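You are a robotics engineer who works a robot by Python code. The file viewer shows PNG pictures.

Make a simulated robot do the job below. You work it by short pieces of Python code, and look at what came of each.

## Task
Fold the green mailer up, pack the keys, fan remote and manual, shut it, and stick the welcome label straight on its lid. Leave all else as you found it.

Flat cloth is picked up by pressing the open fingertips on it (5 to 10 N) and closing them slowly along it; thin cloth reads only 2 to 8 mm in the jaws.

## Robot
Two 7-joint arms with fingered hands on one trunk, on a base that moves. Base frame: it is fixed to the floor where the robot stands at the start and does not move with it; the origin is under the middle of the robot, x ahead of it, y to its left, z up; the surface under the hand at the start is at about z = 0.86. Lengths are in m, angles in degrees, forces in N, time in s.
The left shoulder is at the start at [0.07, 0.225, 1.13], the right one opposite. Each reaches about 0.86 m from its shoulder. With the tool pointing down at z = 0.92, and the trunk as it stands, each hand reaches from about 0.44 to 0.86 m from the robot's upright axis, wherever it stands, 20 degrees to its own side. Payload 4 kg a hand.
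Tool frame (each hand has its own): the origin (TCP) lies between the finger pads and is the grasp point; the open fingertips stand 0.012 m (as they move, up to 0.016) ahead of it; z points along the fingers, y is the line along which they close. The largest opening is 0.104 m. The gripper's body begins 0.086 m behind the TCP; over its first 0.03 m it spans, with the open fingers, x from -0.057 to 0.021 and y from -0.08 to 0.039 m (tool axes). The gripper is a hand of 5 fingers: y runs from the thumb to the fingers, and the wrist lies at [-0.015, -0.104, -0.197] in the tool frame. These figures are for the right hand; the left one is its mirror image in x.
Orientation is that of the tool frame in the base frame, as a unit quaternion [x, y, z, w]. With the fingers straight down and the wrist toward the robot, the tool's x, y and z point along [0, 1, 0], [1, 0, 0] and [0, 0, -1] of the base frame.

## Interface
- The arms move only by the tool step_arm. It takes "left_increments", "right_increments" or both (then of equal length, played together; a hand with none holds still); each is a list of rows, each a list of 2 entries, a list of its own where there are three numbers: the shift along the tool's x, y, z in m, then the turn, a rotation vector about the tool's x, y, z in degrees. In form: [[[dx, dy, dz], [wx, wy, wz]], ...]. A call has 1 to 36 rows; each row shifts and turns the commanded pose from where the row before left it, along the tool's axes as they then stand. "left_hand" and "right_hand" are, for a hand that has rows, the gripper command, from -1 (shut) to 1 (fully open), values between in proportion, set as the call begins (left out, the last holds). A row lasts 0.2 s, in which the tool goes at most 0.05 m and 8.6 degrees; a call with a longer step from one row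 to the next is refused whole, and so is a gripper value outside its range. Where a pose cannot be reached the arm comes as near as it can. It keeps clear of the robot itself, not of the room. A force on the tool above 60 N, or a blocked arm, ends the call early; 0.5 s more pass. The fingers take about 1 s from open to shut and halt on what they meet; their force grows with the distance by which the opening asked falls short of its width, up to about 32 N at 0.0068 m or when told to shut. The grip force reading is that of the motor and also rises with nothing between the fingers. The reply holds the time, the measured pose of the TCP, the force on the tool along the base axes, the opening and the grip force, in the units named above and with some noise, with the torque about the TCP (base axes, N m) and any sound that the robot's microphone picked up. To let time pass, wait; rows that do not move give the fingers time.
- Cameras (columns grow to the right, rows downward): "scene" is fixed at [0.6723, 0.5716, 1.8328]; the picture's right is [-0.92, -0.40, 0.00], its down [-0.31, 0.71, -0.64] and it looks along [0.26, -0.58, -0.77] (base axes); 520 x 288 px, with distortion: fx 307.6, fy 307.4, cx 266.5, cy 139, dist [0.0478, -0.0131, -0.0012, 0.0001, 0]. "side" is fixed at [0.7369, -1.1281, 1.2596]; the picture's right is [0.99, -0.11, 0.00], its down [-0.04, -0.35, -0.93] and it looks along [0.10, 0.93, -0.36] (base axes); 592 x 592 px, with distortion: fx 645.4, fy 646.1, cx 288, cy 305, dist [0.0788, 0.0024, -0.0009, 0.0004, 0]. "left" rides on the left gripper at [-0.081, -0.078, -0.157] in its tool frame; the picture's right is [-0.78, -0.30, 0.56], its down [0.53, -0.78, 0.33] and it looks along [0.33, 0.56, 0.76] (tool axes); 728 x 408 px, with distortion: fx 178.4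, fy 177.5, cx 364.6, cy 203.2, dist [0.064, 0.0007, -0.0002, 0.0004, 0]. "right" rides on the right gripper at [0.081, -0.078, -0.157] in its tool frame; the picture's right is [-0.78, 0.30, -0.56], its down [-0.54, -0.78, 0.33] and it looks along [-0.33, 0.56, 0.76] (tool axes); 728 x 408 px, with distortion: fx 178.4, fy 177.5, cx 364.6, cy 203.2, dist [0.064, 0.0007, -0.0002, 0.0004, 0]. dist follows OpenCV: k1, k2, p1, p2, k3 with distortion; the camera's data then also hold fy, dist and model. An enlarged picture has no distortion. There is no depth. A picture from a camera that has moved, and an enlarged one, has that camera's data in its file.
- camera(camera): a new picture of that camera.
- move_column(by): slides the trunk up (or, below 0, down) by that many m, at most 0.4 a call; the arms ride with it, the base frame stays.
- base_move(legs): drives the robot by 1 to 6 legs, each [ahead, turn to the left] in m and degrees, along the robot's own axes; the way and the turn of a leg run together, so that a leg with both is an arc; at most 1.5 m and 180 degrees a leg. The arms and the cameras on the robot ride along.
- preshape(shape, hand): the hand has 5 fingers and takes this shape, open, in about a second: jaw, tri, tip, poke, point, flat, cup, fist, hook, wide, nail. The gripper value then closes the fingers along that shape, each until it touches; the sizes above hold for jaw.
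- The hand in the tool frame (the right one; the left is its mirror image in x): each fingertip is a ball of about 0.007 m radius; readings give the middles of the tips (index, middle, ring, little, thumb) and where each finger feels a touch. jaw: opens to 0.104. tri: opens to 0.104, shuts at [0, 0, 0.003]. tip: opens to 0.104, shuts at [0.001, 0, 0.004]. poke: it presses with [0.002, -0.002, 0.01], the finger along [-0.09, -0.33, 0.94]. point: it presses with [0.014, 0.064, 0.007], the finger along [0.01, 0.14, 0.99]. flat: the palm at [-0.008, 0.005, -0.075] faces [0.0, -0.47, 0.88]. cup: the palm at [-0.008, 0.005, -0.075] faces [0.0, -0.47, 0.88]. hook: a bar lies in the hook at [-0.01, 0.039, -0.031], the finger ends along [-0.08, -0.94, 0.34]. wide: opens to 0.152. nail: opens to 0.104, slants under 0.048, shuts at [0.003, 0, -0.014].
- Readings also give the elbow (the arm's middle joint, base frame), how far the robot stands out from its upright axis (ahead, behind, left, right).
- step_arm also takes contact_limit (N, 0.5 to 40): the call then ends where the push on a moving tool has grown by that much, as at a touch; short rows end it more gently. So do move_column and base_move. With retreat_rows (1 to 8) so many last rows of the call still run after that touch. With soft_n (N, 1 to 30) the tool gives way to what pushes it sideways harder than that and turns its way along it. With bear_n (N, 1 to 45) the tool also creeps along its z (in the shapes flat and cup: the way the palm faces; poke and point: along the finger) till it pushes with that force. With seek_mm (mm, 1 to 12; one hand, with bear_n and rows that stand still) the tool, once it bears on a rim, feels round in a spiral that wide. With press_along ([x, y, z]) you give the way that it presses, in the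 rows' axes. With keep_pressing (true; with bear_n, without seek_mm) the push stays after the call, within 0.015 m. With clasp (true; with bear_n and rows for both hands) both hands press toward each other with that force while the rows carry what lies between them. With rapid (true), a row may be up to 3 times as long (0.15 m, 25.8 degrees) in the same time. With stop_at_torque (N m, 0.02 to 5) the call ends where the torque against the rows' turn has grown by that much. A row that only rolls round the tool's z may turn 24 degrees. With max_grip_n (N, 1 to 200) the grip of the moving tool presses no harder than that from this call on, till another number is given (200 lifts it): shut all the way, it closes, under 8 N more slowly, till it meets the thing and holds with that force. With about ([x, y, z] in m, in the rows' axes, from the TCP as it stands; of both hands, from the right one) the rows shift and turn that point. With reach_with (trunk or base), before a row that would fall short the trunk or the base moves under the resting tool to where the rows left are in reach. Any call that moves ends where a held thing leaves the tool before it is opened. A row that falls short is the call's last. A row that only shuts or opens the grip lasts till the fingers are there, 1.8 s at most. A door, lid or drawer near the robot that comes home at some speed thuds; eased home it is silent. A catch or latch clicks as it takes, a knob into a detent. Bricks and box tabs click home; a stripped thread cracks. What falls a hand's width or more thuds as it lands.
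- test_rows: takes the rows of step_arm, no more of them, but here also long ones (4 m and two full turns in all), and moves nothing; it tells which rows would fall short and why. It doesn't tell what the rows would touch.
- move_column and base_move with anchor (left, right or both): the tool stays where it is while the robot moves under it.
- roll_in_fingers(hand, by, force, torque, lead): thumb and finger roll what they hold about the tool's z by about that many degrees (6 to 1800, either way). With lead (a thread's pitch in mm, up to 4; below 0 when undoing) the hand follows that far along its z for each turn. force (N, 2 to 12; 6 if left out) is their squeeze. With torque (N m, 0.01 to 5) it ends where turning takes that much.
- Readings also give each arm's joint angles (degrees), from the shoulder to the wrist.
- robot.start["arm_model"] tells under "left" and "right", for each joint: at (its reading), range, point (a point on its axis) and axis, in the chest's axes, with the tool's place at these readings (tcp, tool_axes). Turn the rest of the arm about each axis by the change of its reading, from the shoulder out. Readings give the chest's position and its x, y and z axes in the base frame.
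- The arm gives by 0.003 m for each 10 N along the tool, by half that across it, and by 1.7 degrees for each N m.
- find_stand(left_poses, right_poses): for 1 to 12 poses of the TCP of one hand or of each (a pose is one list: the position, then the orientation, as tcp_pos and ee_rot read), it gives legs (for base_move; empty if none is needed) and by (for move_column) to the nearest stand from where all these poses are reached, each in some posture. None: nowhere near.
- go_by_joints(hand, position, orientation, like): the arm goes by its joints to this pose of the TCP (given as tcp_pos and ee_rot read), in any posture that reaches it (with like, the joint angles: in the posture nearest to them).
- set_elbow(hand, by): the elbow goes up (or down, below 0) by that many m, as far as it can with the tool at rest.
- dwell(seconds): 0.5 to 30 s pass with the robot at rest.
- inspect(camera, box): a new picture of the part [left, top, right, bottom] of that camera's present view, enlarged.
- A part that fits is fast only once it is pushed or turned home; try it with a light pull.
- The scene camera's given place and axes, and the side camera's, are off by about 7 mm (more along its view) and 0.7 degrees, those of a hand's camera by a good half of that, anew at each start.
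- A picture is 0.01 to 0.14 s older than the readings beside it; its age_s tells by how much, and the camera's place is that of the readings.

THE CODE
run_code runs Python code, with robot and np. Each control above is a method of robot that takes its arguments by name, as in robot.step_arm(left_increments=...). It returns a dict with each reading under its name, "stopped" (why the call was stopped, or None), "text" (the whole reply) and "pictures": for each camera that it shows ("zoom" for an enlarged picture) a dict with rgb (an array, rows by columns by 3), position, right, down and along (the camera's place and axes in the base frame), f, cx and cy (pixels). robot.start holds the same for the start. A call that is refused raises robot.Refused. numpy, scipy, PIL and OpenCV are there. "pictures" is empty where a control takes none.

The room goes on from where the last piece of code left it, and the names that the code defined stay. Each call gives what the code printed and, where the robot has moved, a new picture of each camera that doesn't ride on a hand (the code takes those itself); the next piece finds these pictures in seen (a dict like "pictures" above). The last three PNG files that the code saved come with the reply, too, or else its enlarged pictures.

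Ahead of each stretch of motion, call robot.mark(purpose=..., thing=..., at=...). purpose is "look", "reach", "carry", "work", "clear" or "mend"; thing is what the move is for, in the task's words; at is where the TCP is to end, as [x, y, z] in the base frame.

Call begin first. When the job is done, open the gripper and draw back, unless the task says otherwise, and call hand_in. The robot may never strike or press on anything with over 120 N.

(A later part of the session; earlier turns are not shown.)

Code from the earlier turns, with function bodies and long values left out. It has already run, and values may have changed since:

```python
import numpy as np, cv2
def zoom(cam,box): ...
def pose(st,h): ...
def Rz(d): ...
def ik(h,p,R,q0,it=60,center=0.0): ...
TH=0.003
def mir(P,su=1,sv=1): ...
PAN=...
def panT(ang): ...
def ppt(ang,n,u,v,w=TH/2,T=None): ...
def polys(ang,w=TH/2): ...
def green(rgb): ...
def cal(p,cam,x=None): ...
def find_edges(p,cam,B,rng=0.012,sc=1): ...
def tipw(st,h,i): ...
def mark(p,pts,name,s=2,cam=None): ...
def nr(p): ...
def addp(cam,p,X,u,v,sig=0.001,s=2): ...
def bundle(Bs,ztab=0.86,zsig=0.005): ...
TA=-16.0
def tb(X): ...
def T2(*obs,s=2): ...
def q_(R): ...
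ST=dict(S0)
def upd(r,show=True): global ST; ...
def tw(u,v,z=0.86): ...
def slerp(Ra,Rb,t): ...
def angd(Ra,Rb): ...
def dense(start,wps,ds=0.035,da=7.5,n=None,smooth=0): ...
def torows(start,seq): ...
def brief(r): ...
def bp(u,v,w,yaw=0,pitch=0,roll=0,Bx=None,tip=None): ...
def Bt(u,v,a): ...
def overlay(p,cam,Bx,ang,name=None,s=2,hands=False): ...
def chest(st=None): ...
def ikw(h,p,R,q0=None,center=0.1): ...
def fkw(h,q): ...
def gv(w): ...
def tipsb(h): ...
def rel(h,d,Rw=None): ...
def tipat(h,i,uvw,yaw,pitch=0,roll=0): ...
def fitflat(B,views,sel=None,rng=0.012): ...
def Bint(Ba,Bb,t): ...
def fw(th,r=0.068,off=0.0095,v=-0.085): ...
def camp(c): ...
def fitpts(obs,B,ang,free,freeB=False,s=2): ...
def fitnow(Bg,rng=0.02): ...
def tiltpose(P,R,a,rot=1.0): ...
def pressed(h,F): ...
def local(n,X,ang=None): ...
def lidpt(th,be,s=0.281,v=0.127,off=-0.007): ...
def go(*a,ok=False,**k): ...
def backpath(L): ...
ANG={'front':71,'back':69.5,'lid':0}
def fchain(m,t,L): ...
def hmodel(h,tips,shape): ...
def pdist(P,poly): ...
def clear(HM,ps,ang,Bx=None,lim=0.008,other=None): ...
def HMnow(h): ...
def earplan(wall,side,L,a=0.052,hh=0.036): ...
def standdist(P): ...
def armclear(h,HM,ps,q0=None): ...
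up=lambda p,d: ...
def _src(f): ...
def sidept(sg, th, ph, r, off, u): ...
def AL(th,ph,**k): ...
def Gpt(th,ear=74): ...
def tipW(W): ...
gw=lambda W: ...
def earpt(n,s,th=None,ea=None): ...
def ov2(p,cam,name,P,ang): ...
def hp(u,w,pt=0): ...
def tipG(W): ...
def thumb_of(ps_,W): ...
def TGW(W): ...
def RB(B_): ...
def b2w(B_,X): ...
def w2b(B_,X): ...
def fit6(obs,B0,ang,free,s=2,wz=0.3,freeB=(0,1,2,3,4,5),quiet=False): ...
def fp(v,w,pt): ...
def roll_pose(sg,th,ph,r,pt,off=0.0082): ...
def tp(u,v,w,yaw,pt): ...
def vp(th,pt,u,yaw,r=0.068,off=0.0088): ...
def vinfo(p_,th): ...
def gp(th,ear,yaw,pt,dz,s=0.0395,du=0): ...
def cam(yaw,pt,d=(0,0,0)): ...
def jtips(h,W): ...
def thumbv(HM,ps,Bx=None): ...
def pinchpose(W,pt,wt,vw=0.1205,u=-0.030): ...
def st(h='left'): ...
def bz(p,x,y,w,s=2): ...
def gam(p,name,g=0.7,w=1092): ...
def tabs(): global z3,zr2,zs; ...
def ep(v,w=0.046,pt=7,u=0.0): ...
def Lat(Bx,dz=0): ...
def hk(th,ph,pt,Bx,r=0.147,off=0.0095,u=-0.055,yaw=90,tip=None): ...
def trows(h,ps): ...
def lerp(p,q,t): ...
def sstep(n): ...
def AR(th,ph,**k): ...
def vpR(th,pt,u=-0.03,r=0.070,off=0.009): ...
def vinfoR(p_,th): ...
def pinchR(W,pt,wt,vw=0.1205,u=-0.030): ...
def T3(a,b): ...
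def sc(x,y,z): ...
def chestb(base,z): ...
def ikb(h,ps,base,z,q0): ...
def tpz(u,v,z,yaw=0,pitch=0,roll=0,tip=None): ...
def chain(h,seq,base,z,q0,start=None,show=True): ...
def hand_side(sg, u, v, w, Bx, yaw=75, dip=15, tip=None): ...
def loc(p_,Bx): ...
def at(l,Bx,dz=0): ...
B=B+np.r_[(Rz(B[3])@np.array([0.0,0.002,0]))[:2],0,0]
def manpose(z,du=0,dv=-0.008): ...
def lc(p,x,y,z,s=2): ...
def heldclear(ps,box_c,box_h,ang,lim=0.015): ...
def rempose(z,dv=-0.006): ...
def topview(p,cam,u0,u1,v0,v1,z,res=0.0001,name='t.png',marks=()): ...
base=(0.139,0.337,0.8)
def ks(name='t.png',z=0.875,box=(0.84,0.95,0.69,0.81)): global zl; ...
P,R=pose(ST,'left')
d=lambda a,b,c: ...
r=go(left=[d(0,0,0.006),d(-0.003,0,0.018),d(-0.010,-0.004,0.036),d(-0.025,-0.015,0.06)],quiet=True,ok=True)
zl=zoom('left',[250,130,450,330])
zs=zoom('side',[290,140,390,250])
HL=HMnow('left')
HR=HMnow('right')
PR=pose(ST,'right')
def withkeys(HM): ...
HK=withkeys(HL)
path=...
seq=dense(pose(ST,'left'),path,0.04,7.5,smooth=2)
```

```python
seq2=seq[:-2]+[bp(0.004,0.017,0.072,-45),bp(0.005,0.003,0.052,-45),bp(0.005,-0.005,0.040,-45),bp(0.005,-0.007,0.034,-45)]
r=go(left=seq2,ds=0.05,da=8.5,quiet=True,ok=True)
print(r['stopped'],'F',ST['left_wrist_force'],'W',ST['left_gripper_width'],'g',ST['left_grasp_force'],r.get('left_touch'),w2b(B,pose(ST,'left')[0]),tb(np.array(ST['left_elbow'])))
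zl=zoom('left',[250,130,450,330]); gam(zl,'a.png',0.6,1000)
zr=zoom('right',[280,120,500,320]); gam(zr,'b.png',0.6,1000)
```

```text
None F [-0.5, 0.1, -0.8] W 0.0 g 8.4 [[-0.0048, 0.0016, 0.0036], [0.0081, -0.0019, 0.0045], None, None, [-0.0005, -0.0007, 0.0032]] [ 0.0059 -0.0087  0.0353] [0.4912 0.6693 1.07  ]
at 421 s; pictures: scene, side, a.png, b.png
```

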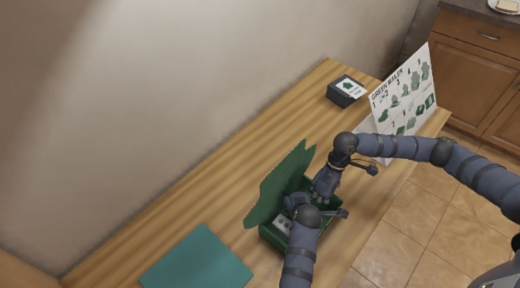

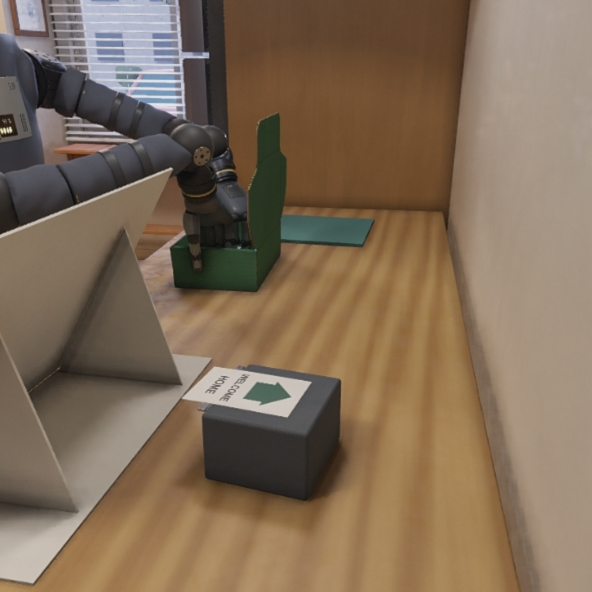

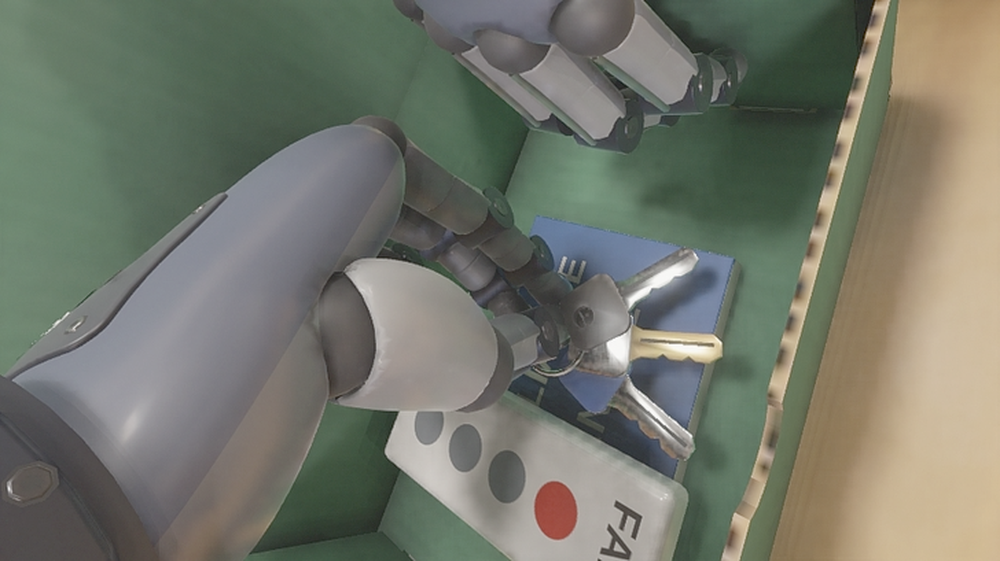

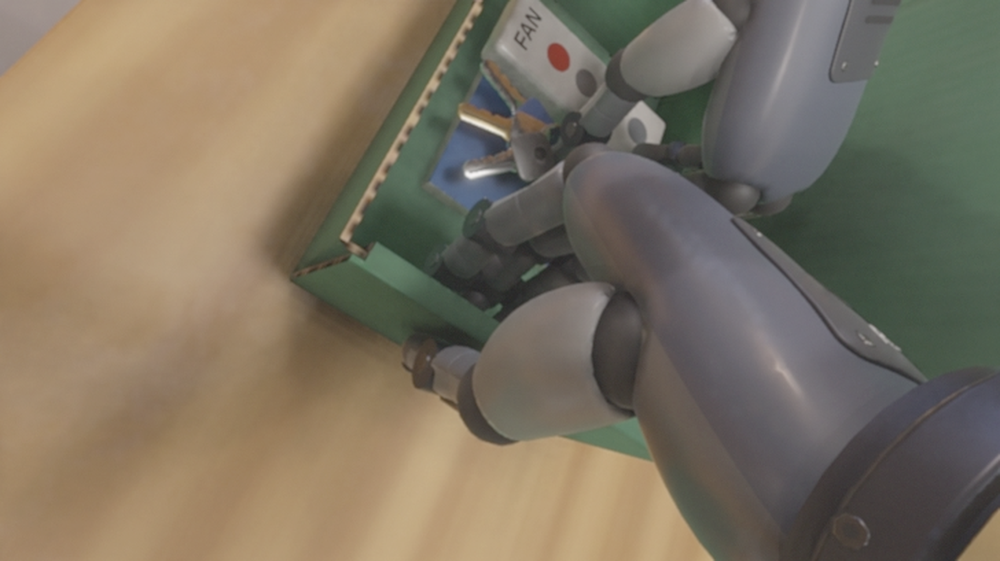

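```python
r=go(left=[rel('left',[0.002,0,-0.005]),rel('left',[0.003,0,-0.0095])],quiet=True,ok=True)
print(r['stopped'],'F',ST['left_wrist_force'],r.get('left_touch'),w2b(B,pose(ST,'left')[0]))
r=go(left=[rel('left',[0.002,-0.002,0.0])],still=2,left_hand=gv(0.012),quiet=True,ok=True)
print(r['stopped'],'F',ST['left_wrist_force'],'W',ST['left_gripper_width'],'g',ST['left_grasp_force'],r.get('left_touch'),r.get('heard'),w2b(B,pose(ST,'left')[0]))
zl=zoom('left',[250,130,450,330]); gam(zl,'a.png',0.6,1000)
zr=zoom('right',[340,120,440,220]); gam(zr,'b.png',0.6,1000)
```

```text
None F [0.1, 0.6, -0.2] [[-0.0054, 0.0007, 0.0035], [0.008, -0.0006, 0.0037], None, None, [-0.0003, -0.0017, 0.0028]] [ 0.0105 -0.0074  0.0262]
None F [1.2, -0.1, 0.1] W 0.0119 g 0.0 None None [ 0.0118 -0.01    0.0278]
at 423 s; pictures: scene, side, a.png, b.png
```

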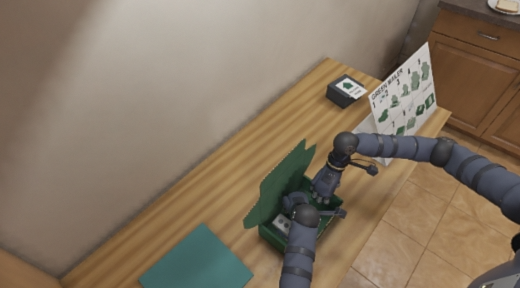

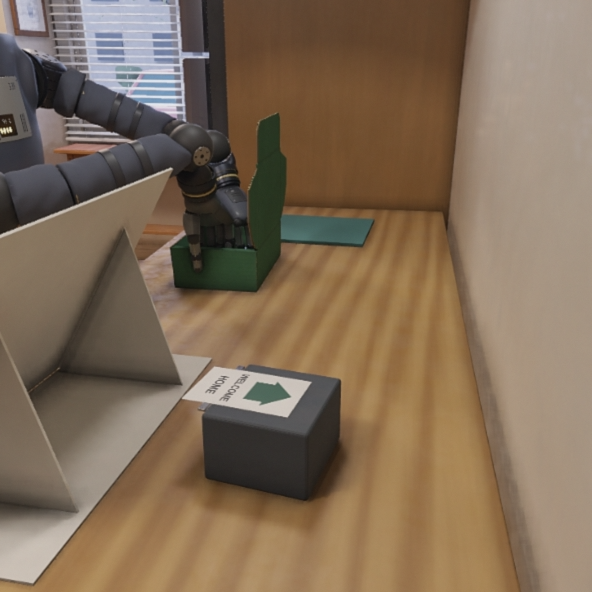

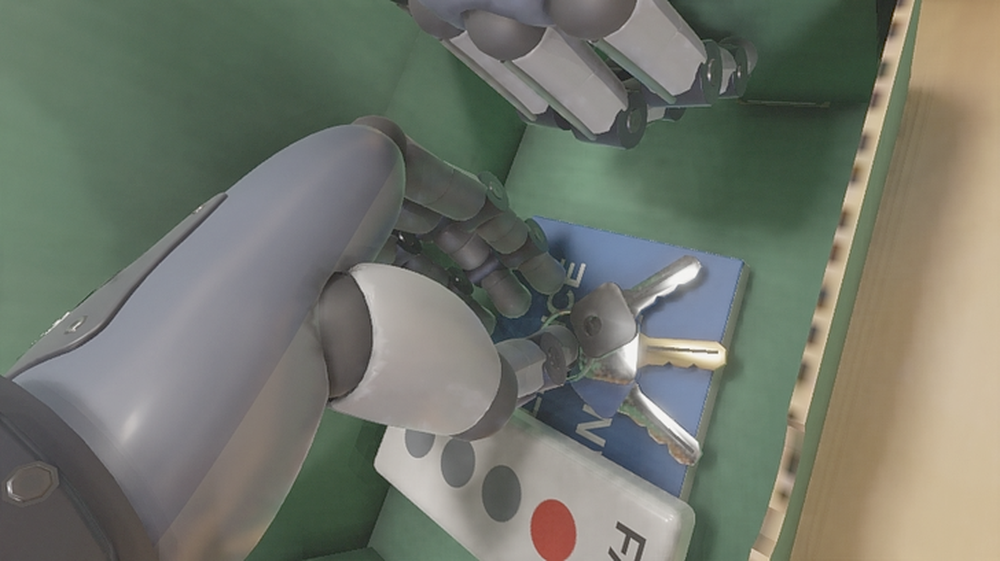

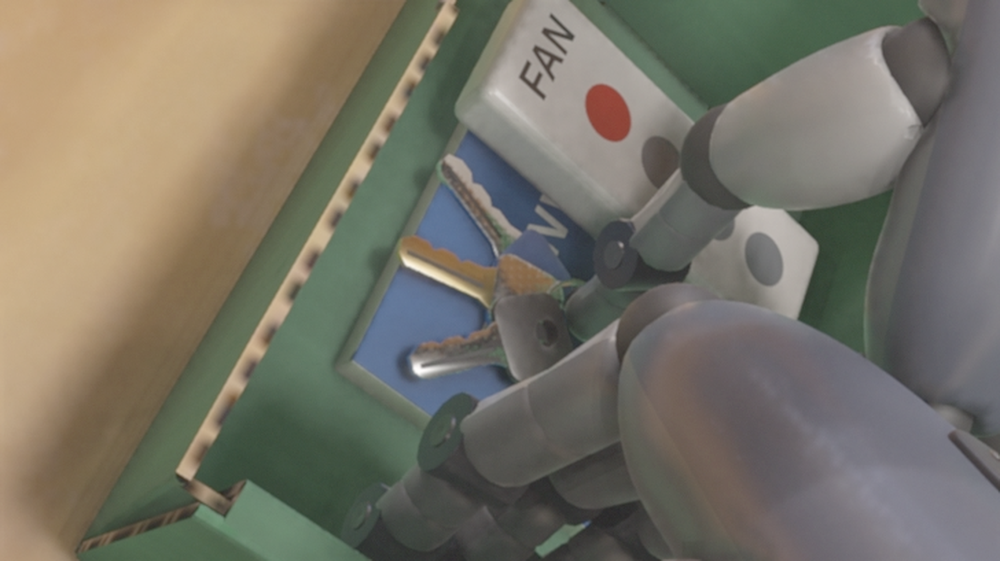

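```python
for h,sg,q0 in (('left',1,[50,42,-46,86,68,-35,62]),('right',-1,[44,44,-36,86,73,-38,54])):
  for dip in (30,45):
    print(h,'dip',dip)
    tp=[0,-0.032,0.0036]
    seq=[(('y%d'%y),hand_side(sg,u,sg*v,0.147,B,y,dip,tip=tp)) for u,v,y in ((0.10,0.165,90),(0.05,0.16,100),(0.027,0.118,110),(0.027,0.10,115),(0.035,0.08,102),(0.055,0.062,78))]
    out=chain(h,seq,base,1.2,q0)
    if h=='right':
        HM=hmodel(h,jtips(h,0.048),'jaw'); print([round(armclear(h,HM,s[1],q0=o[1])[0],3) for s,o in zip(seq,out)])
print([ (j['range']) for j in robot.start['arm_model']['left']['joints']] if 'joints' in robot.start['arm_model']['left'] else robot.start['arm_model']['left'])
```

```text
left dip 30
   l y90 [ 55  37 -45  72  97 -44  26] err 0.0 margin 60 elbow [0.43 0.75 1.05]
   l y100 [ 52  40 -43  77 104 -50  19] err 0.0 margin 60 elbow [0.42 0.77 1.05]
   l y110 [ 53  35 -45  75 107 -56  14] err 0.0 margin 57 elbow [0.44 0.74 1.04]
   l y115 [ 55  31 -45  71 108 -60  10] err 0.0 margin 54 elbow [0.45 0.72 1.05]
   l y102 [ 53  35 -49  82  96 -45  29] err 0.0 margin 56 elbow [0.43 0.74 1.04]
   l y78 [ 50  37 -53  97  47 -38  85] err 0.0 margin 47 elbow [0.42 0.75 1.03]
left dip 45
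   l y90 [ 62  38 -52  75  82 -49  37] err 0.0 margin 61 elbow [0.45 0.76 1.08]
   l y100 [ 59  41 -50  82  90 -53  28] err 0.0 margin 62 elbow [0.43 0.77 1.08]
   l y110 [ 60  37 -51  82  94 -57  22] err 0.0 margin 58 elbow [0.45 0.75 1.07]
   l y115 [ 61  33 -52  77  96 -59  17] err 0.0 margin 56 elbow [0.46 0.73 1.07]
   l y102 [ 61  36 -56  86  82 -50  39] err 0.0 margin 57 elbow [0.45 0.74 1.07]
   l y78 [ 60  35 -59  97  45 -53  84] err 0.0 margin 47 elbow [0.45 0.74 1.07]
right dip 30
   r y90 [ 50  40 -36  72  97 -49  23] err 0.0 margin 63 elbow [ 0.42 -0.09  1.04]
   r y100 [ 46  42 -34  76 103 -56  17] err 0.0 margin 59 elbow [ 0.41 -0.1   1.04]
   r y110 [ 48  38 -36  76 105 -61  13] err 0.0 margin 54 elbow [ 0.43 -0.08  1.03]
   r y115 [ 51  34 -37  72 106 -65   9] err 0.0 margin 50 elbow [ 0.44 -0.06  1.04]
   r y102 [ 47  38 -39  84  96 -50  26] err 0.0 margin 57 elbow [ 0.42 -0.08  1.03]
   r y78 [ 44  41 -43  99  52 -39  77] err 0.0 margin 45 elbow [ 0.4  -0.09  1.02]
[np.float64(0.002), np.float64(0.001), np.float64(0.033), np.float64(0.044), np.float64(0.069), np.float64(0.118)]
right dip 45
   r y90 [ 56  41 -42  76  82 -53  32] err 0.0 margin 62 elbow [ 0.44 -0.09  1.07]
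   r y100 [ 53  44 -40  82  90 -58  24] err 0.0 margin 57 elbow [ 0.42 -0.11  1.06]
   r y110 [ 54  40 -42  83  93 -62  19] err 0.0 margin 53 elbow [ 0.43 -0.09  1.06]
   r y115 [ 56  37 -43  79  95 -64  15] err 0.0 margin 51 elbow [ 0.45 -0.07  1.06]
   r y102 [ 54  39 -46  88  82 -55  35] err 0.0 margin 56 elbow [ 0.44 -0.08  1.06]
   r y78 [ 53  39 -49 100  48 -55  77] err 0.0 margin 44 elbow [ 0.43 -0.08  1.05]
[np.float64(0.033), np.float64(0.036), np.float64(0.064), np.float64(0.072), np.float64(0.097), np.float64(0.134)]
{'at': [74.01, 44.83, -41.43, 130.13, 65.02, -115.17, 63.96], 'range': [[-66.0, 170.0], [-23.0, 147.0], [-147.0, 147.0], [2.0, 144.0], [-164.0, 164.0], [-115.0, 115.0], [-172.0, 172.0]], 'point': [[0.0698, 0.155, 0.0001], [0.0698, 0.225, 0.0001], [0.1373, 0.2948, -0.0193], [0.3079, 0.4483, -0.0525], [0.3328, 0.3724, 0.0096], [0.3458, 0.2009, 0.1316], [0.3789, 0.2009, 0.0876]], 'axis': [[0.0, -1.0, 0.0], [0.2752, 0.0, 0.9614], [-0.6818, -0.705, 0.1952], [0.326, -0.5317, -0.7817], [-0.0613, 0.8132, -0.5787], [-0.7174, -0.439, -0.5409], [-0.602, -0.0001, 0.7985]], 'slides': [False, False, False, False, False, False, False], 'tcp': [0.4503, 0.1859, -0.0657], 'tool_axes': [[-0.0001, 1.0, 0.0], [1.0, 0.0001, 0.0002], [0.0002, 0.0, -1.0]]}
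at 423 s; pictures: none, as the robot has not moved
```

```python
WF=0.05; TT5=np.array([0,-0.0328,0.0036])
def flapT(th,d,lean=0):
    t=np.radians(th); return np.array([0.0768-lean,0.1083])+d*np.array([-np.sin(t),np.cos(t)])+0.0088*np.array([np.cos(t),np.sin(t)])
def flap_pose(sg,th,d,yaw,W=WF,lean=0,dip=32,w=0.149):
    T=flapT(th,d,lean); return hand_side(sg,T[0],sg*T[1],w,B,yaw,dip,tip=np.array([0,-(W/2+0.0078),0.0036]))
SW=[(0,0.061,103,0.002),(12,0.060,104,0.008),(25,0.058,105,0.009),(40,0.056,106,0.008),(55,0.054,108,0.006),(70,0.052,110,0.004),(85,0.050,112,0.003),(98,0.049,113,0.002),(110,0.048,114,0.002)]
HMl=hmodel('left',jtips('left',WF),'jaw')
for th,d,y,ln in SW:
    p=flap_pose(1,th,d,y,lean=ln); a=dict(ANG,duL=th,lid=np.degrees(ln/0.072)); T=w2b(B,p[0]+jtips('left',WF)@p[1].T)
    print(th,T[4].round(3),T[0].round(3),T[1].round(3),clear(HMl,p,a,lim=0.01,other=(HR,PR)))
app=[rel('left',[-0.001,0.001,0.012]),bp(0.005,0.0,0.06,-45),bp(-0.005,0.04,0.115,-52,8),hand_side(1,-0.005,0.12,0.14,B,72,62),hand_side(1,0.02,0.19,0.149,B,88,45),
     hand_side(1,0.055,0.205,0.149,B,98,34,tip=TT5),hand_side(1,0.09,0.195,0.149,B,103,32,tip=TT5),hand_side(1,0.097,0.172,0.149,B,103,32,tip=TT5)]
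seq=dense(pose(ST,'left'),app[:1],0.04,7.5)+dense(app[0],app[1:],0.035,7.5,smooth=2)
for s in seq:
    T=w2b(B,s[0]+jtips('left',WF)@s[1].T); print(T[4].round(3),T[0].round(3),clear(HMl,s,ANG,lim=0.015,other=(HR,PR)))
print(trows('left',seq).split('\n')[0])
```

```text
0 [0.083 0.169 0.149] [0.146 0.151 0.154] [0.148 0.159 0.139] thumb3-duL:-2 thumb2-duL:7
12 [0.065 0.169 0.149] [0.127 0.149 0.154] [0.129 0.158 0.139] thumb3-duL:-2 thumb2-duL:9
25 [0.051 0.165 0.149] [0.113 0.144 0.154] [0.115 0.152 0.139] thumb3-duL:-2
40 [0.039 0.157 0.149] [0.101 0.135 0.154] [0.103 0.143 0.139] thumb3-duL:-2
55 [0.031 0.147 0.149] [0.092 0.123 0.154] [0.095 0.131 0.139] thumb3-duL:-1
70 [0.027 0.134 0.149] [0.086 0.108 0.154] [0.089 0.117 0.139] thumb3-duL:-1 index3-lid:4 index3-duL:5 middle3-lid:9 middle3-duL:9
85 [0.025 0.122 0.149] [0.083 0.093 0.154] [0.087 0.101 0.139] thumb3-duL:-1 index3-lid:-0 middle3-lid:3 middle3-duL:6 ring3-lid:8 index3-duL:9 ring3-duL:9
98 [0.025 0.11  0.149] [0.083 0.081 0.154] [0.087 0.089 0.139] index3-lid:-1 thumb3-duL:-0 middle3-lid:2 ring3-lid:7 index2-lid:10 ring3-duL:10
110 [0.027 0.1   0.149] [0.084 0.07  0.154] [0.088 0.078 0.139] index3-lid:-0 thumb3-duL:-0 middle3-lid:3 ring3-lid:9
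[-0.013  0.014  0.036] [ 0.029 -0.036  0.035] little1-lid:-1 little2-lid:-1 little2-back:-1 little3-back:0 little3-lid:4 ring1-lid:5 ring2-lid:5 ring1-back:5 ring2-back:5 little1-back:6 ring3-back:9 palm-lid:13 palm-hand:13 middle1-back:14 middle2-back:14 middle1-lid:15 middle2-lid:15 index1-hand:15
[-0.019  0.031  0.064] [ 0.022 -0.02   0.064] little1-lid:6 little2-lid:6 little3-lid:7 ring1-lid:13 ring2-lid:13 little3-back:13
[-0.022  0.05   0.087] [ 0.015 -0.003  0.092] little2-lid:14 little1-lid:14 little3-lid:14
[-0.025  0.065  0.103] [0.012 0.011 0.111] 
[-0.029  0.072  0.11 ] [0.014 0.023 0.119] 
[-0.031  0.076  0.112] [0.017 0.034 0.122] 
[-0.033  0.081  0.114] [0.02  0.044 0.125] 
[-0.035  0.085  0.117] [0.022 0.055 0.127] 
[-0.036  0.089  0.12 ] [0.024 0.066 0.13 ] 
[-0.037  0.093  0.123] [0.026 0.078 0.132] 
[-0.038  0.097  0.126] [0.027 0.089 0.134] 
[-0.037  0.101  0.13 ] [0.028 0.101 0.136] 
[-0.037  0.105  0.134] [0.028 0.113 0.138] 
[-0.033  0.114  0.137] [0.03  0.128 0.139] 
[-0.028  0.135  0.14 ] [0.036 0.144 0.142] 
[-0.021  0.159  0.143] [0.044 0.162 0.146] 
[-0.008  0.18   0.146] [0.057 0.178 0.149] index3-duL:12 index2-duL:12
[0.017 0.194 0.148] [0.081 0.187 0.151] index3-duL:5
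[0.048 0.2   0.149] [0.112 0.187 0.153] 
[0.077 0.193 0.149] [0.14  0.176 0.154] thumb3-duL:11
[0.097 0.172 0.149] [0.159 0.154 0.154] thumb3-duL:9
every row is in reach
at 423 s; pictures: scene, side
```

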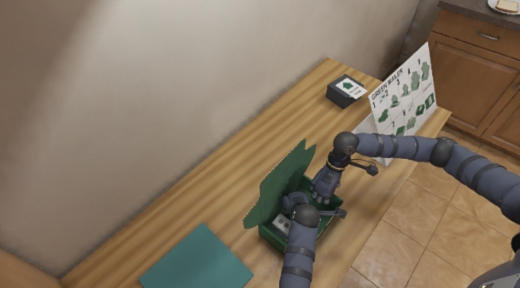

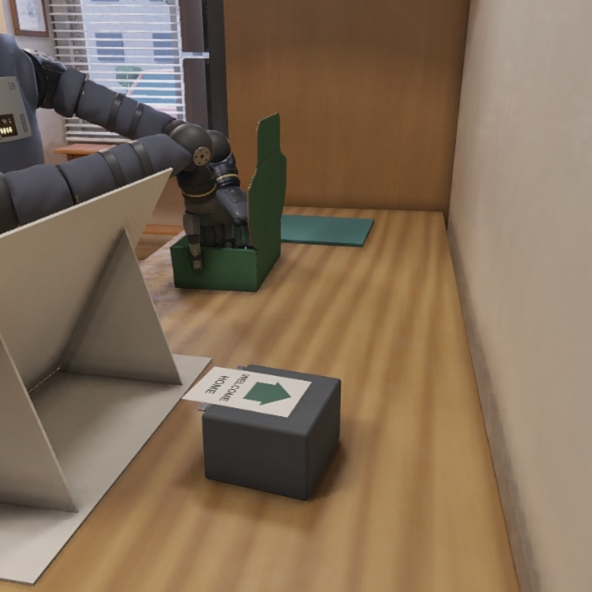

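```python
WF=0.06; TT5=np.array([0,-(WF/2+0.0078),0.0036]); HMl=hmodel('left',jtips('left',WF),'jaw'); HL=HMnow('left')
app=[rel('left',[-0.002,0.002,0.014]),bp(0.003,0.0,0.065,-47,4),bp(-0.005,0.05,0.118,-58,16),hand_side(1,-0.005,0.13,0.14,B,76,58),hand_side(1,0.02,0.20,0.149,B,92,40)]
seq=dense(pose(ST,'left'),app[:1],0.04,7.5)+dense(app[0],app[1:],0.04,8,smooth=2)
print(len(seq),[clear(HL,s,ANG,lim=0.012,other=(HR,PR)) for s in seq])
robot.mark(purpose='clear',thing='keys',at=[float(x) for x in seq[-1][0]])
r=go(left=seq,ds=0.05,da=8.5,quiet=True,ok=True)
print(r['stopped'],'F',ST['left_wrist_force'],r.get('left_touch'),r.get('heard'),w2b(B,pose(ST,'left')[0]),tb(np.array(ST['left_elbow'])),ST['left_joint angles'])
pl=robot.camera(camera='left')['pictures']['left']; overlay(pl,'left',B,ANG,'a.png',2)
zc=zoom('scene',[230,130,370,270]); overlay(zc,'scene',B,ANG,'b.png',2)
```

```text
17 ['little1-lid:9 little2-lid:9 little2-back:11 little1-back:11', '', '', '', '', '', '', '', '', '', '', '', '', '', '', '', '']
None F [-0.6, 0.2, -0.1] None None [0.0211 0.1994 0.1483] [0.3518 0.8286 1.069 ] [44.4, 54.6, -42.0, 101.1, 85.5, -45.1, 41.9]
at 427 s; pictures: scene, side, a.png, b.png
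```

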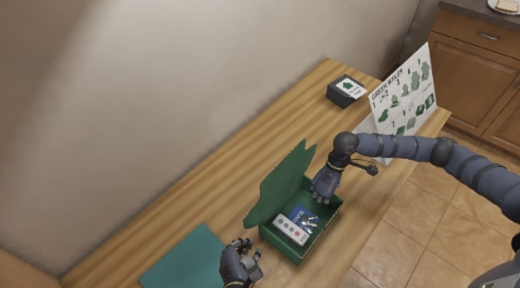

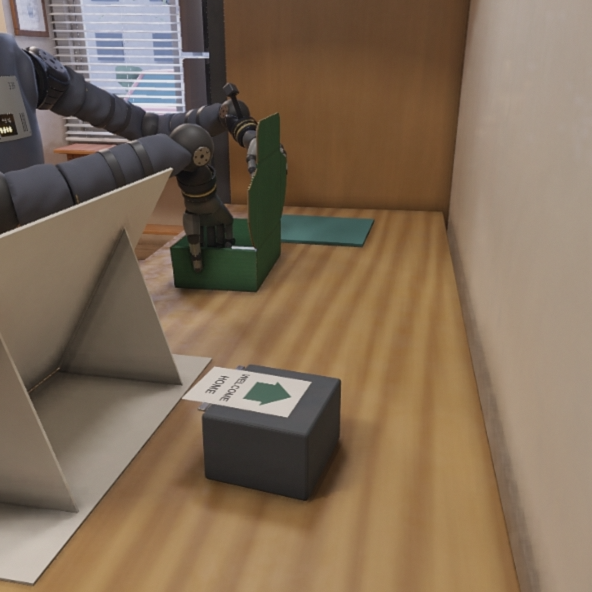

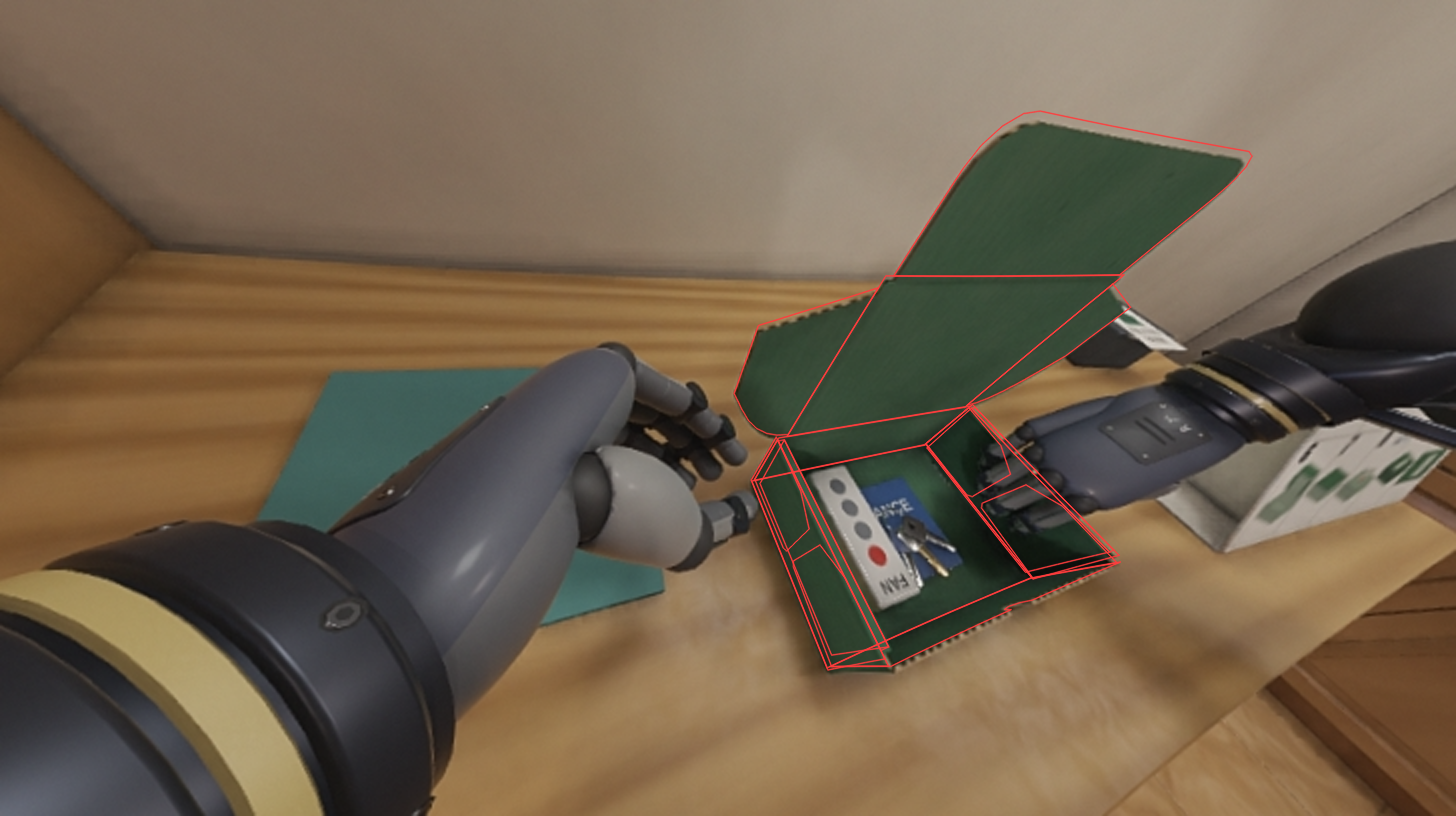

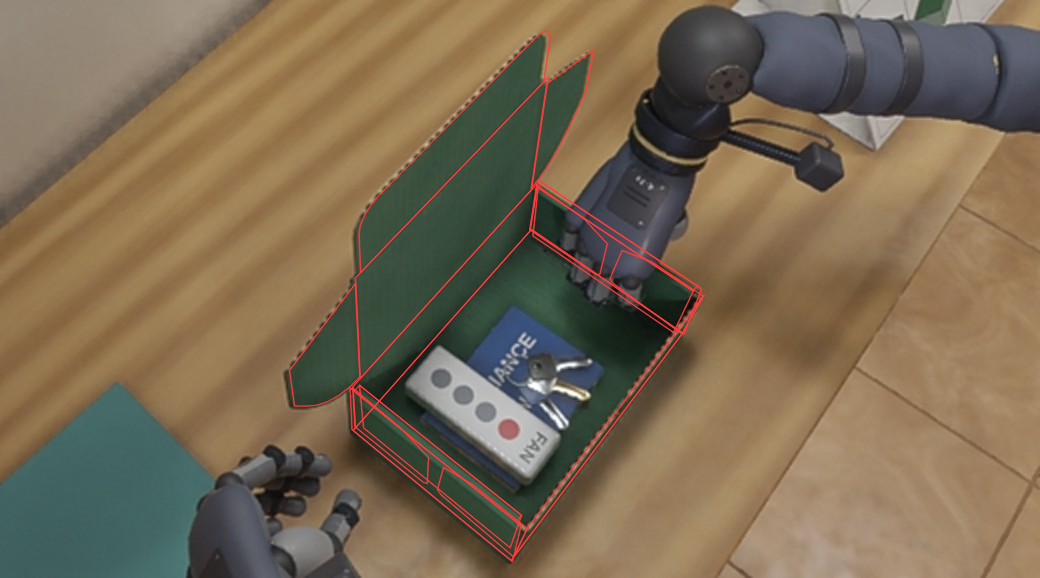

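```python
app=[hand_side(1,0.03,0.214,0.149,B,97,35,tip=TT5),hand_side(1,0.065,0.203,0.149,B,101,33,tip=TT5),hand_side(1,0.092,0.188,0.149,B,103,32,tip=TT5),hand_side(1,0.094,0.171,0.149,B,103,32,tip=TT5)]
sw=[flap_pose(1,th,d,y,W=WF,lean=ln) for th,d,y,ln in SW]
print([clear(HMl,s,ANG,lim=0.012) for s in dense(pose(ST,'left'),app,0.015)])
robot.mark(purpose='work',thing='left dust flap of the mailer',at=[float(x) for x in sw[-1][0]])
r=go(left=app+sw[:4],right=[rel('right',[0,0,-0.004]),rel('right',[0,0,-0.008]),rel('right',[0,0,-0.0105])],ds=0.05,da=8.5,left_hand=gv(WF),max_grip_n=18,quiet=True,ok=True)
def fs(ang=None):
    Rb=Rz(B[3]).T
    print(r['stopped'],r.get('heard'),'FL',(Rb@np.array(ST['left_wrist_force'])).round(1),'FR',(Rb@np.array(ST['right_wrist_force'])).round(1)); print('L',r.get('left_touch'),'R',r.get('right_touch')); st('left'); st('right')
fs()
pl=robot.camera(camera='left')['pictures']['left']; overlay(pl,'left',B,dict(ANG,duL=40,lid=6),'a.png',2)
zc=zoom('scene',[230,130,370,270]); overlay(zc,'scene',B,dict(ANG,duL=40,lid=6),'b.png',2)
```

```text
['', '', '', '', '', '', '', '', 'thumb3-duL:11', 'thumb3-duL:11', 'thumb3-duL:6', 'thumb3-duL:6']
None None FL [2.9 0.8 1.6] FR [-1.7  0.6 14.7]
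L [None, None, None, None, [-0.0029, -0.0398, 0.0117]] R [[0.0062, 0.0051, 0.0042], [-0.0116, 0.0075, 0.0049], None, [-0.0431, 0.006, -0.0121], [0.0003, -0.0033, 0.0008]]
   W 0.0578 g 0.0 fing [0.1108 0.1393 0.1479] thumb [0.0404 0.1591 0.1495] tips y [ 0.0366  0.0369  0.0376  0.0397 -0.0363]
   W 0.0091 g 17.5 fing [-0.0277 -0.1046  0.0369] thumb [-0.0304 -0.1238  0.0423] tips y [ 0.0099  0.012   0.0129  0.0104 -0.009 ]
at 429 s; pictures: scene, side, a.png, b.png
```

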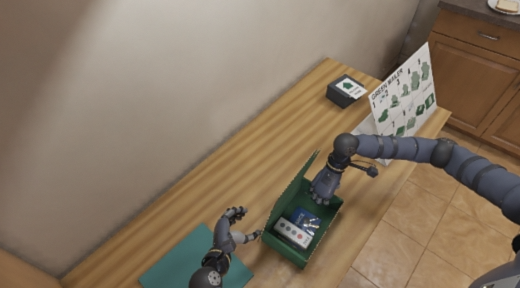

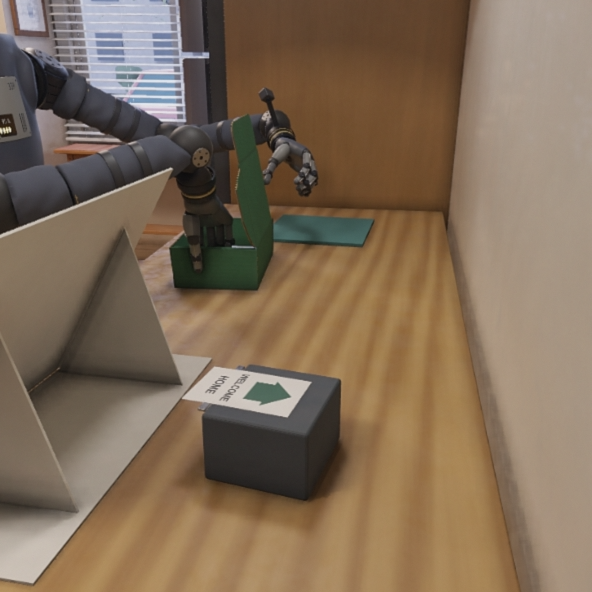

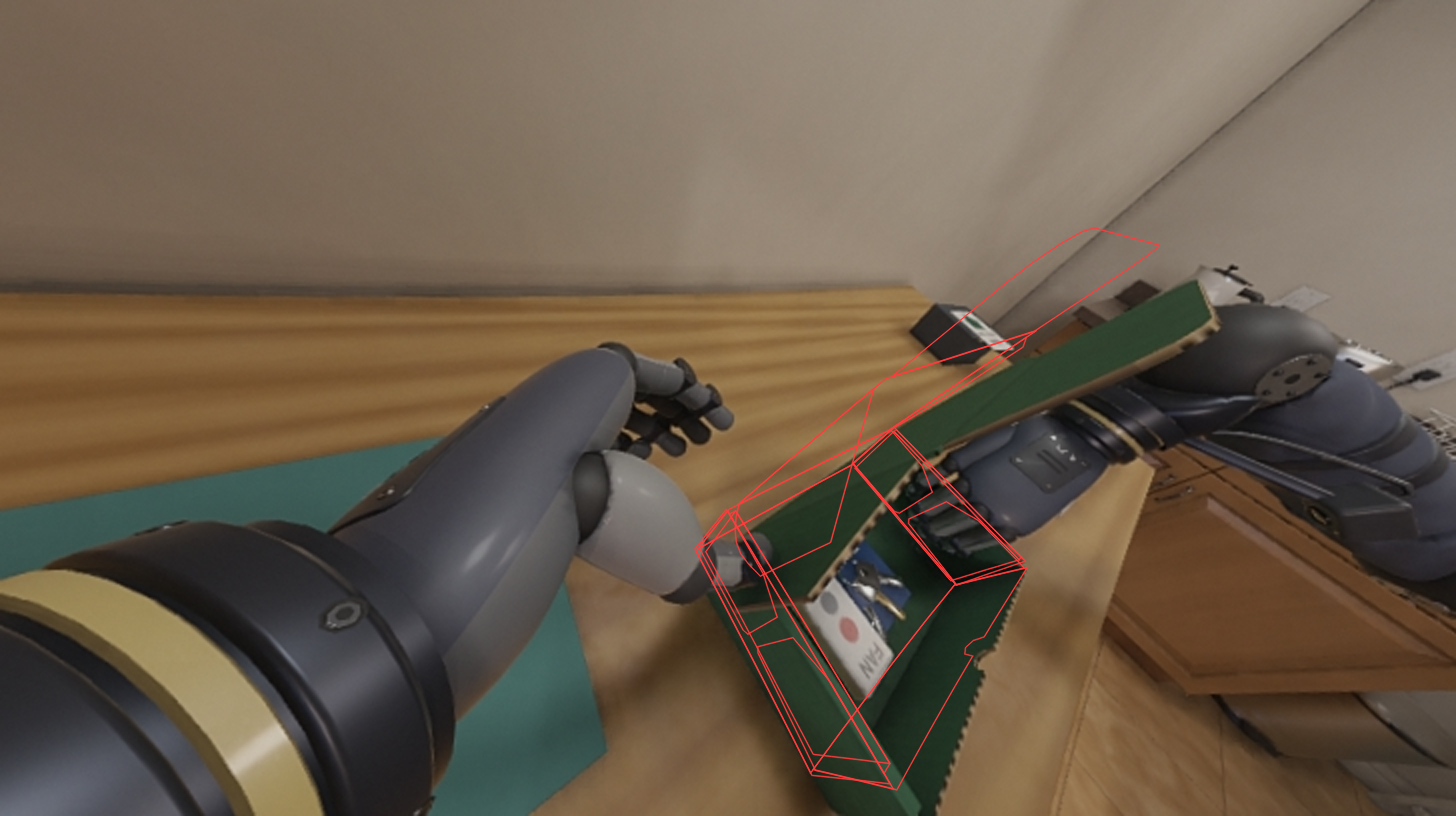

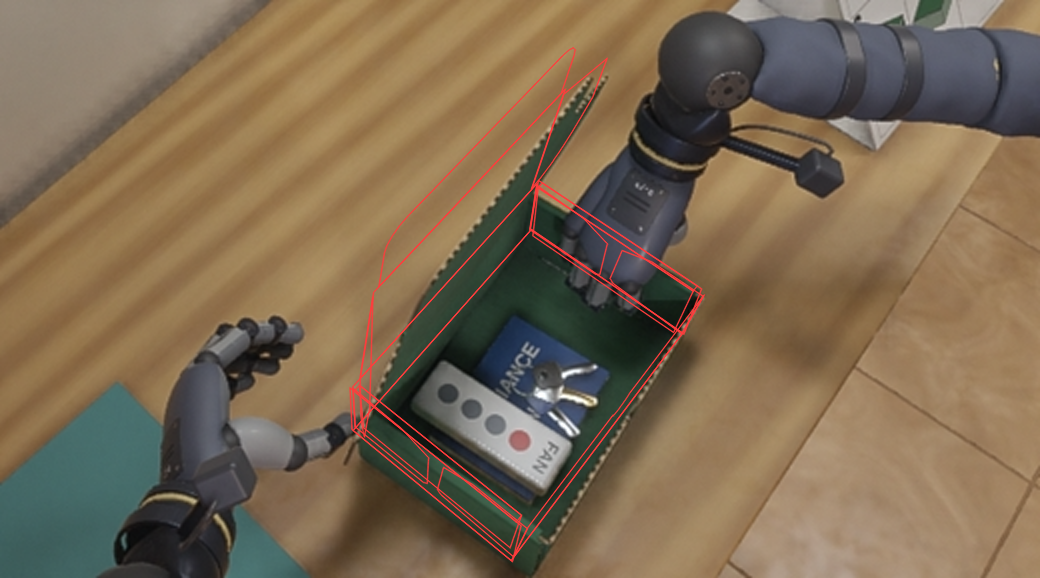

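```python
zl=zoom('left',[320,200,540,408]); gam(zl,'a.png',0.6,1456)
gam(zc,'b.png',0.7,1040)
zs=zoom('side',[160,100,330,300]); gam(zs,'c.png',0.7,1184)
print(np.asarray(zl['rgb']).shape,np.asarray(zc['rgb']).shape,np.asarray(zs['rgb']).shape)
```

```text
(409, 728, 3) (289, 520, 3) (592, 592, 3)
at 429 s; pictures: a.png, b.png, c.png
```

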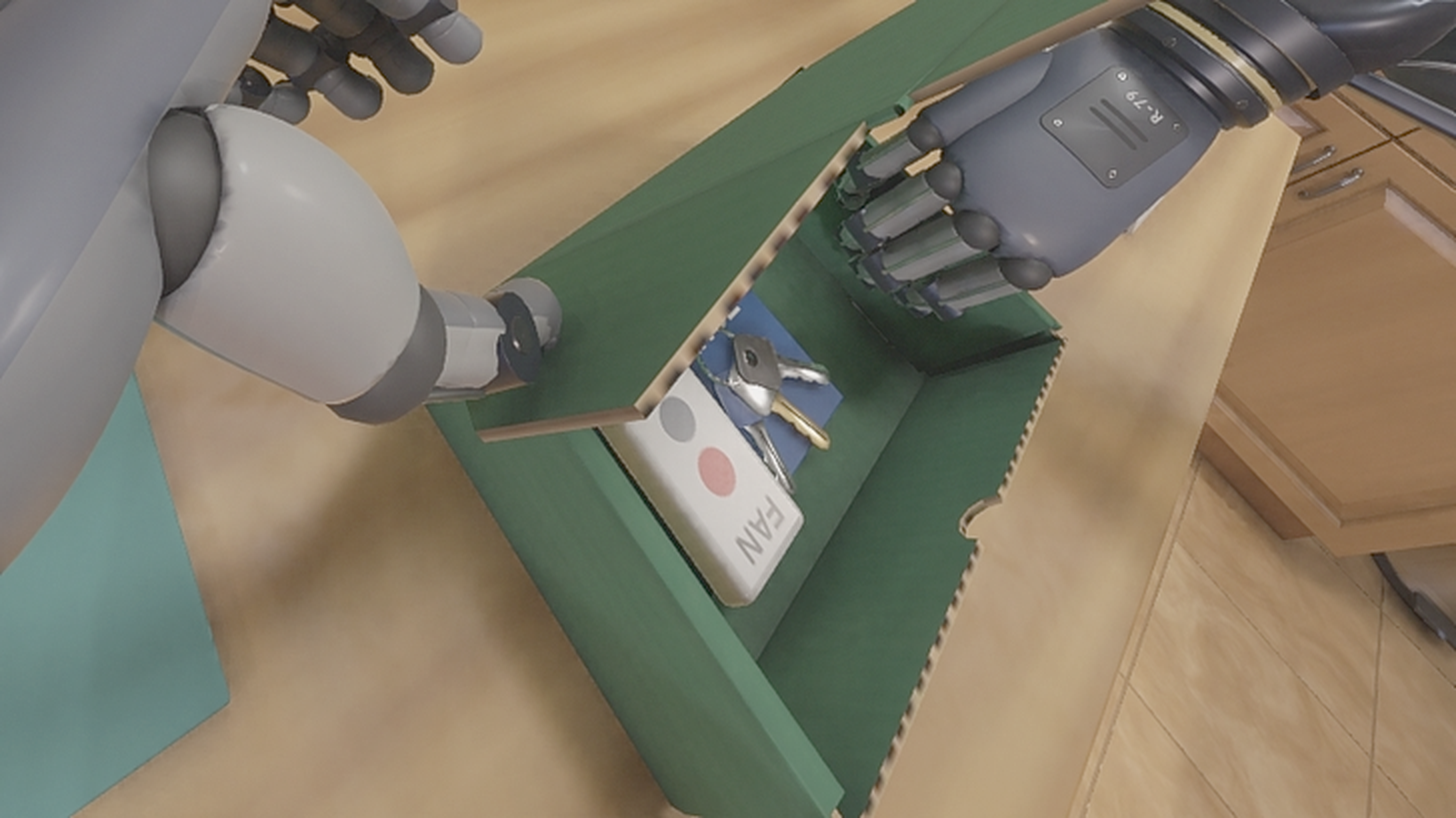

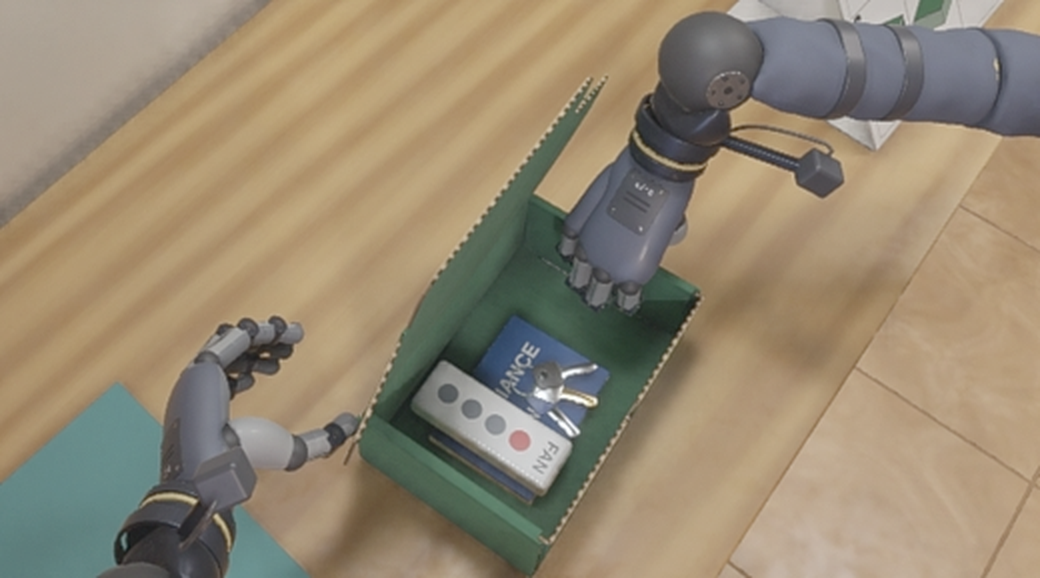

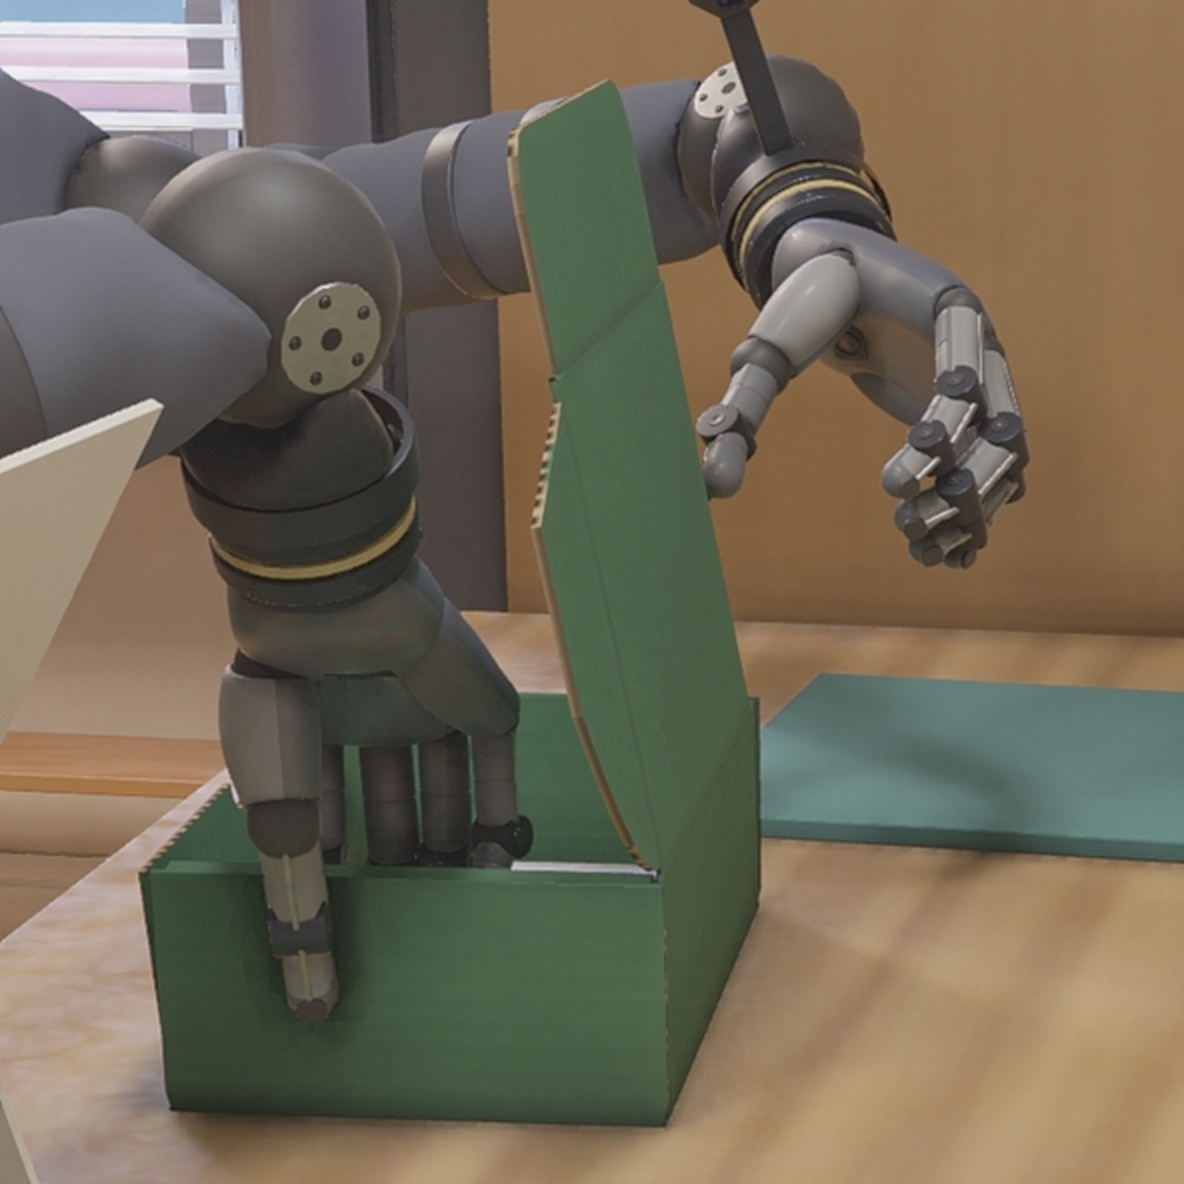

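```python
print(PAN['front'][3],PAN['back'][3],PAN['floor'][3])
obs=[('left',zl,(486,437),'duL',0.218,0.1743,TH/2),('left',zl,(643,412),'duL',0.2725,0.1743,TH/2),('left',zl,(868,122),'duL',0.295,0.1083,TH/2),
('side',zs,(170,1108),'floor',-0.0768,-0.121,0),('side',zs,(666,1124),'floor',0.0768,-0.121,0),('side',zs,(760,903),'floor',0.078,0.119,0),
('side',zs,(553,378),'lid',0.302,-0.1083,TH/2),('side',zs,(664,284),'lid',0.302,0.1083,0),('side',zs,(538,527),'duR',0.2725,-0.1743,TH/2),
('scene',zc,(699,298),'front',-0.152,-0.1155,TH/2),('scene',zc,(546,541),'front',-0.152,0.1155,TH/2),('left',zl,(1063,340),'front',-0.152,-0.1155,TH/2)]
a,Bn=fit6(obs,B,dict(ANG,duL=20,lid=12),['duL','lid','front'],freeB=(0,1,3))
print(tb(np.r_[Bn[:2],0]),Bn[3]-TA, w2b(Bn,tipw(ST,'left',4)), w2b(Bn,pose(ST,'right')[0]))
```

```text
[(-0.0768, 0.1165), (-0.152, 0.1165), (-0.152, 0.011), (-0.1445, 0.008), (-0.1415, 0), (-0.1445, -0.008), (-0.152, -0.011), (-0.152, -0.1165), (-0.0768, -0.1165)] [(0.0768, 0.1165), (0.152, 0.1165), (0.152, -0.1165), (0.0768, -0.1165)] [(-0.0768, -0.119), (0.0768, -0.119), (0.0768, 0.119), (-0.0768, 0.119)]
{'duL': 16.8, 'lid': 12.4, 'front': 87.2} [  0.7525   0.1228   0.86   -12.0555   0.       0.    ] res mm [3.1 2.3 1.7 0.6 1.2 0.8 0.4 2.  1.5 3.  0.5 2.1 0. ]
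[0.6895 0.3255 0.    ] 3.944501830033042 [0.0609 0.1488 0.1495] [-0.0296 -0.1191  0.0423]
at 429 s; pictures: none, as the robot has not moved
```

```python
B=Bn[:4].copy() if len(B)==4 else Bn.copy(); ANG['front']=86.5
r=go(left=[rel('left',[0.002,0.002,0]),rel('left',[0.004,0.012,0]),rel('left',[0.003,0.024,0])],right=[rel('right',[0,0,-0.006]),rel('right',[0,0,-0.010])],max_grip_n=24,quiet=True,ok=True)
fs()
zl=zoom('left',[320,200,540,408]); gam(zl,'a.png',0.6,1456)
zc=zoom('scene',[230,130,370,270]); overlay(zc,'scene',B,dict(ANG,duL=12,lid=8),'b.png',2)
```

```text
None None FL [ 2.1 -1.2  0.6] FR [-2.  2. 28.]
L [None, None, None, None, [-0.0047, -0.0424, 0.0118]] R [[0.0059, 0.0045, 0.0047], [-0.011, 0.0061, 0.0036], [-0.0264, 0.0061, 0.0004], None, [0.0, -0.0051, 0.0004]]
   W 0.0601 g 0.1 fing [0.1291 0.1466 0.149 ] thumb [0.0571 0.171  0.1517] tips y [ 0.0366  0.0369  0.0376  0.0397 -0.0392]
   W 0.0076 g 23.7 fing [-0.0254 -0.1084  0.0352] thumb [-0.0279 -0.1268  0.0398] tips y [ 0.0088  0.0101  0.0123  0.0104 -0.0096]
at 430 s; pictures: scene, side, a.png, b.png
```

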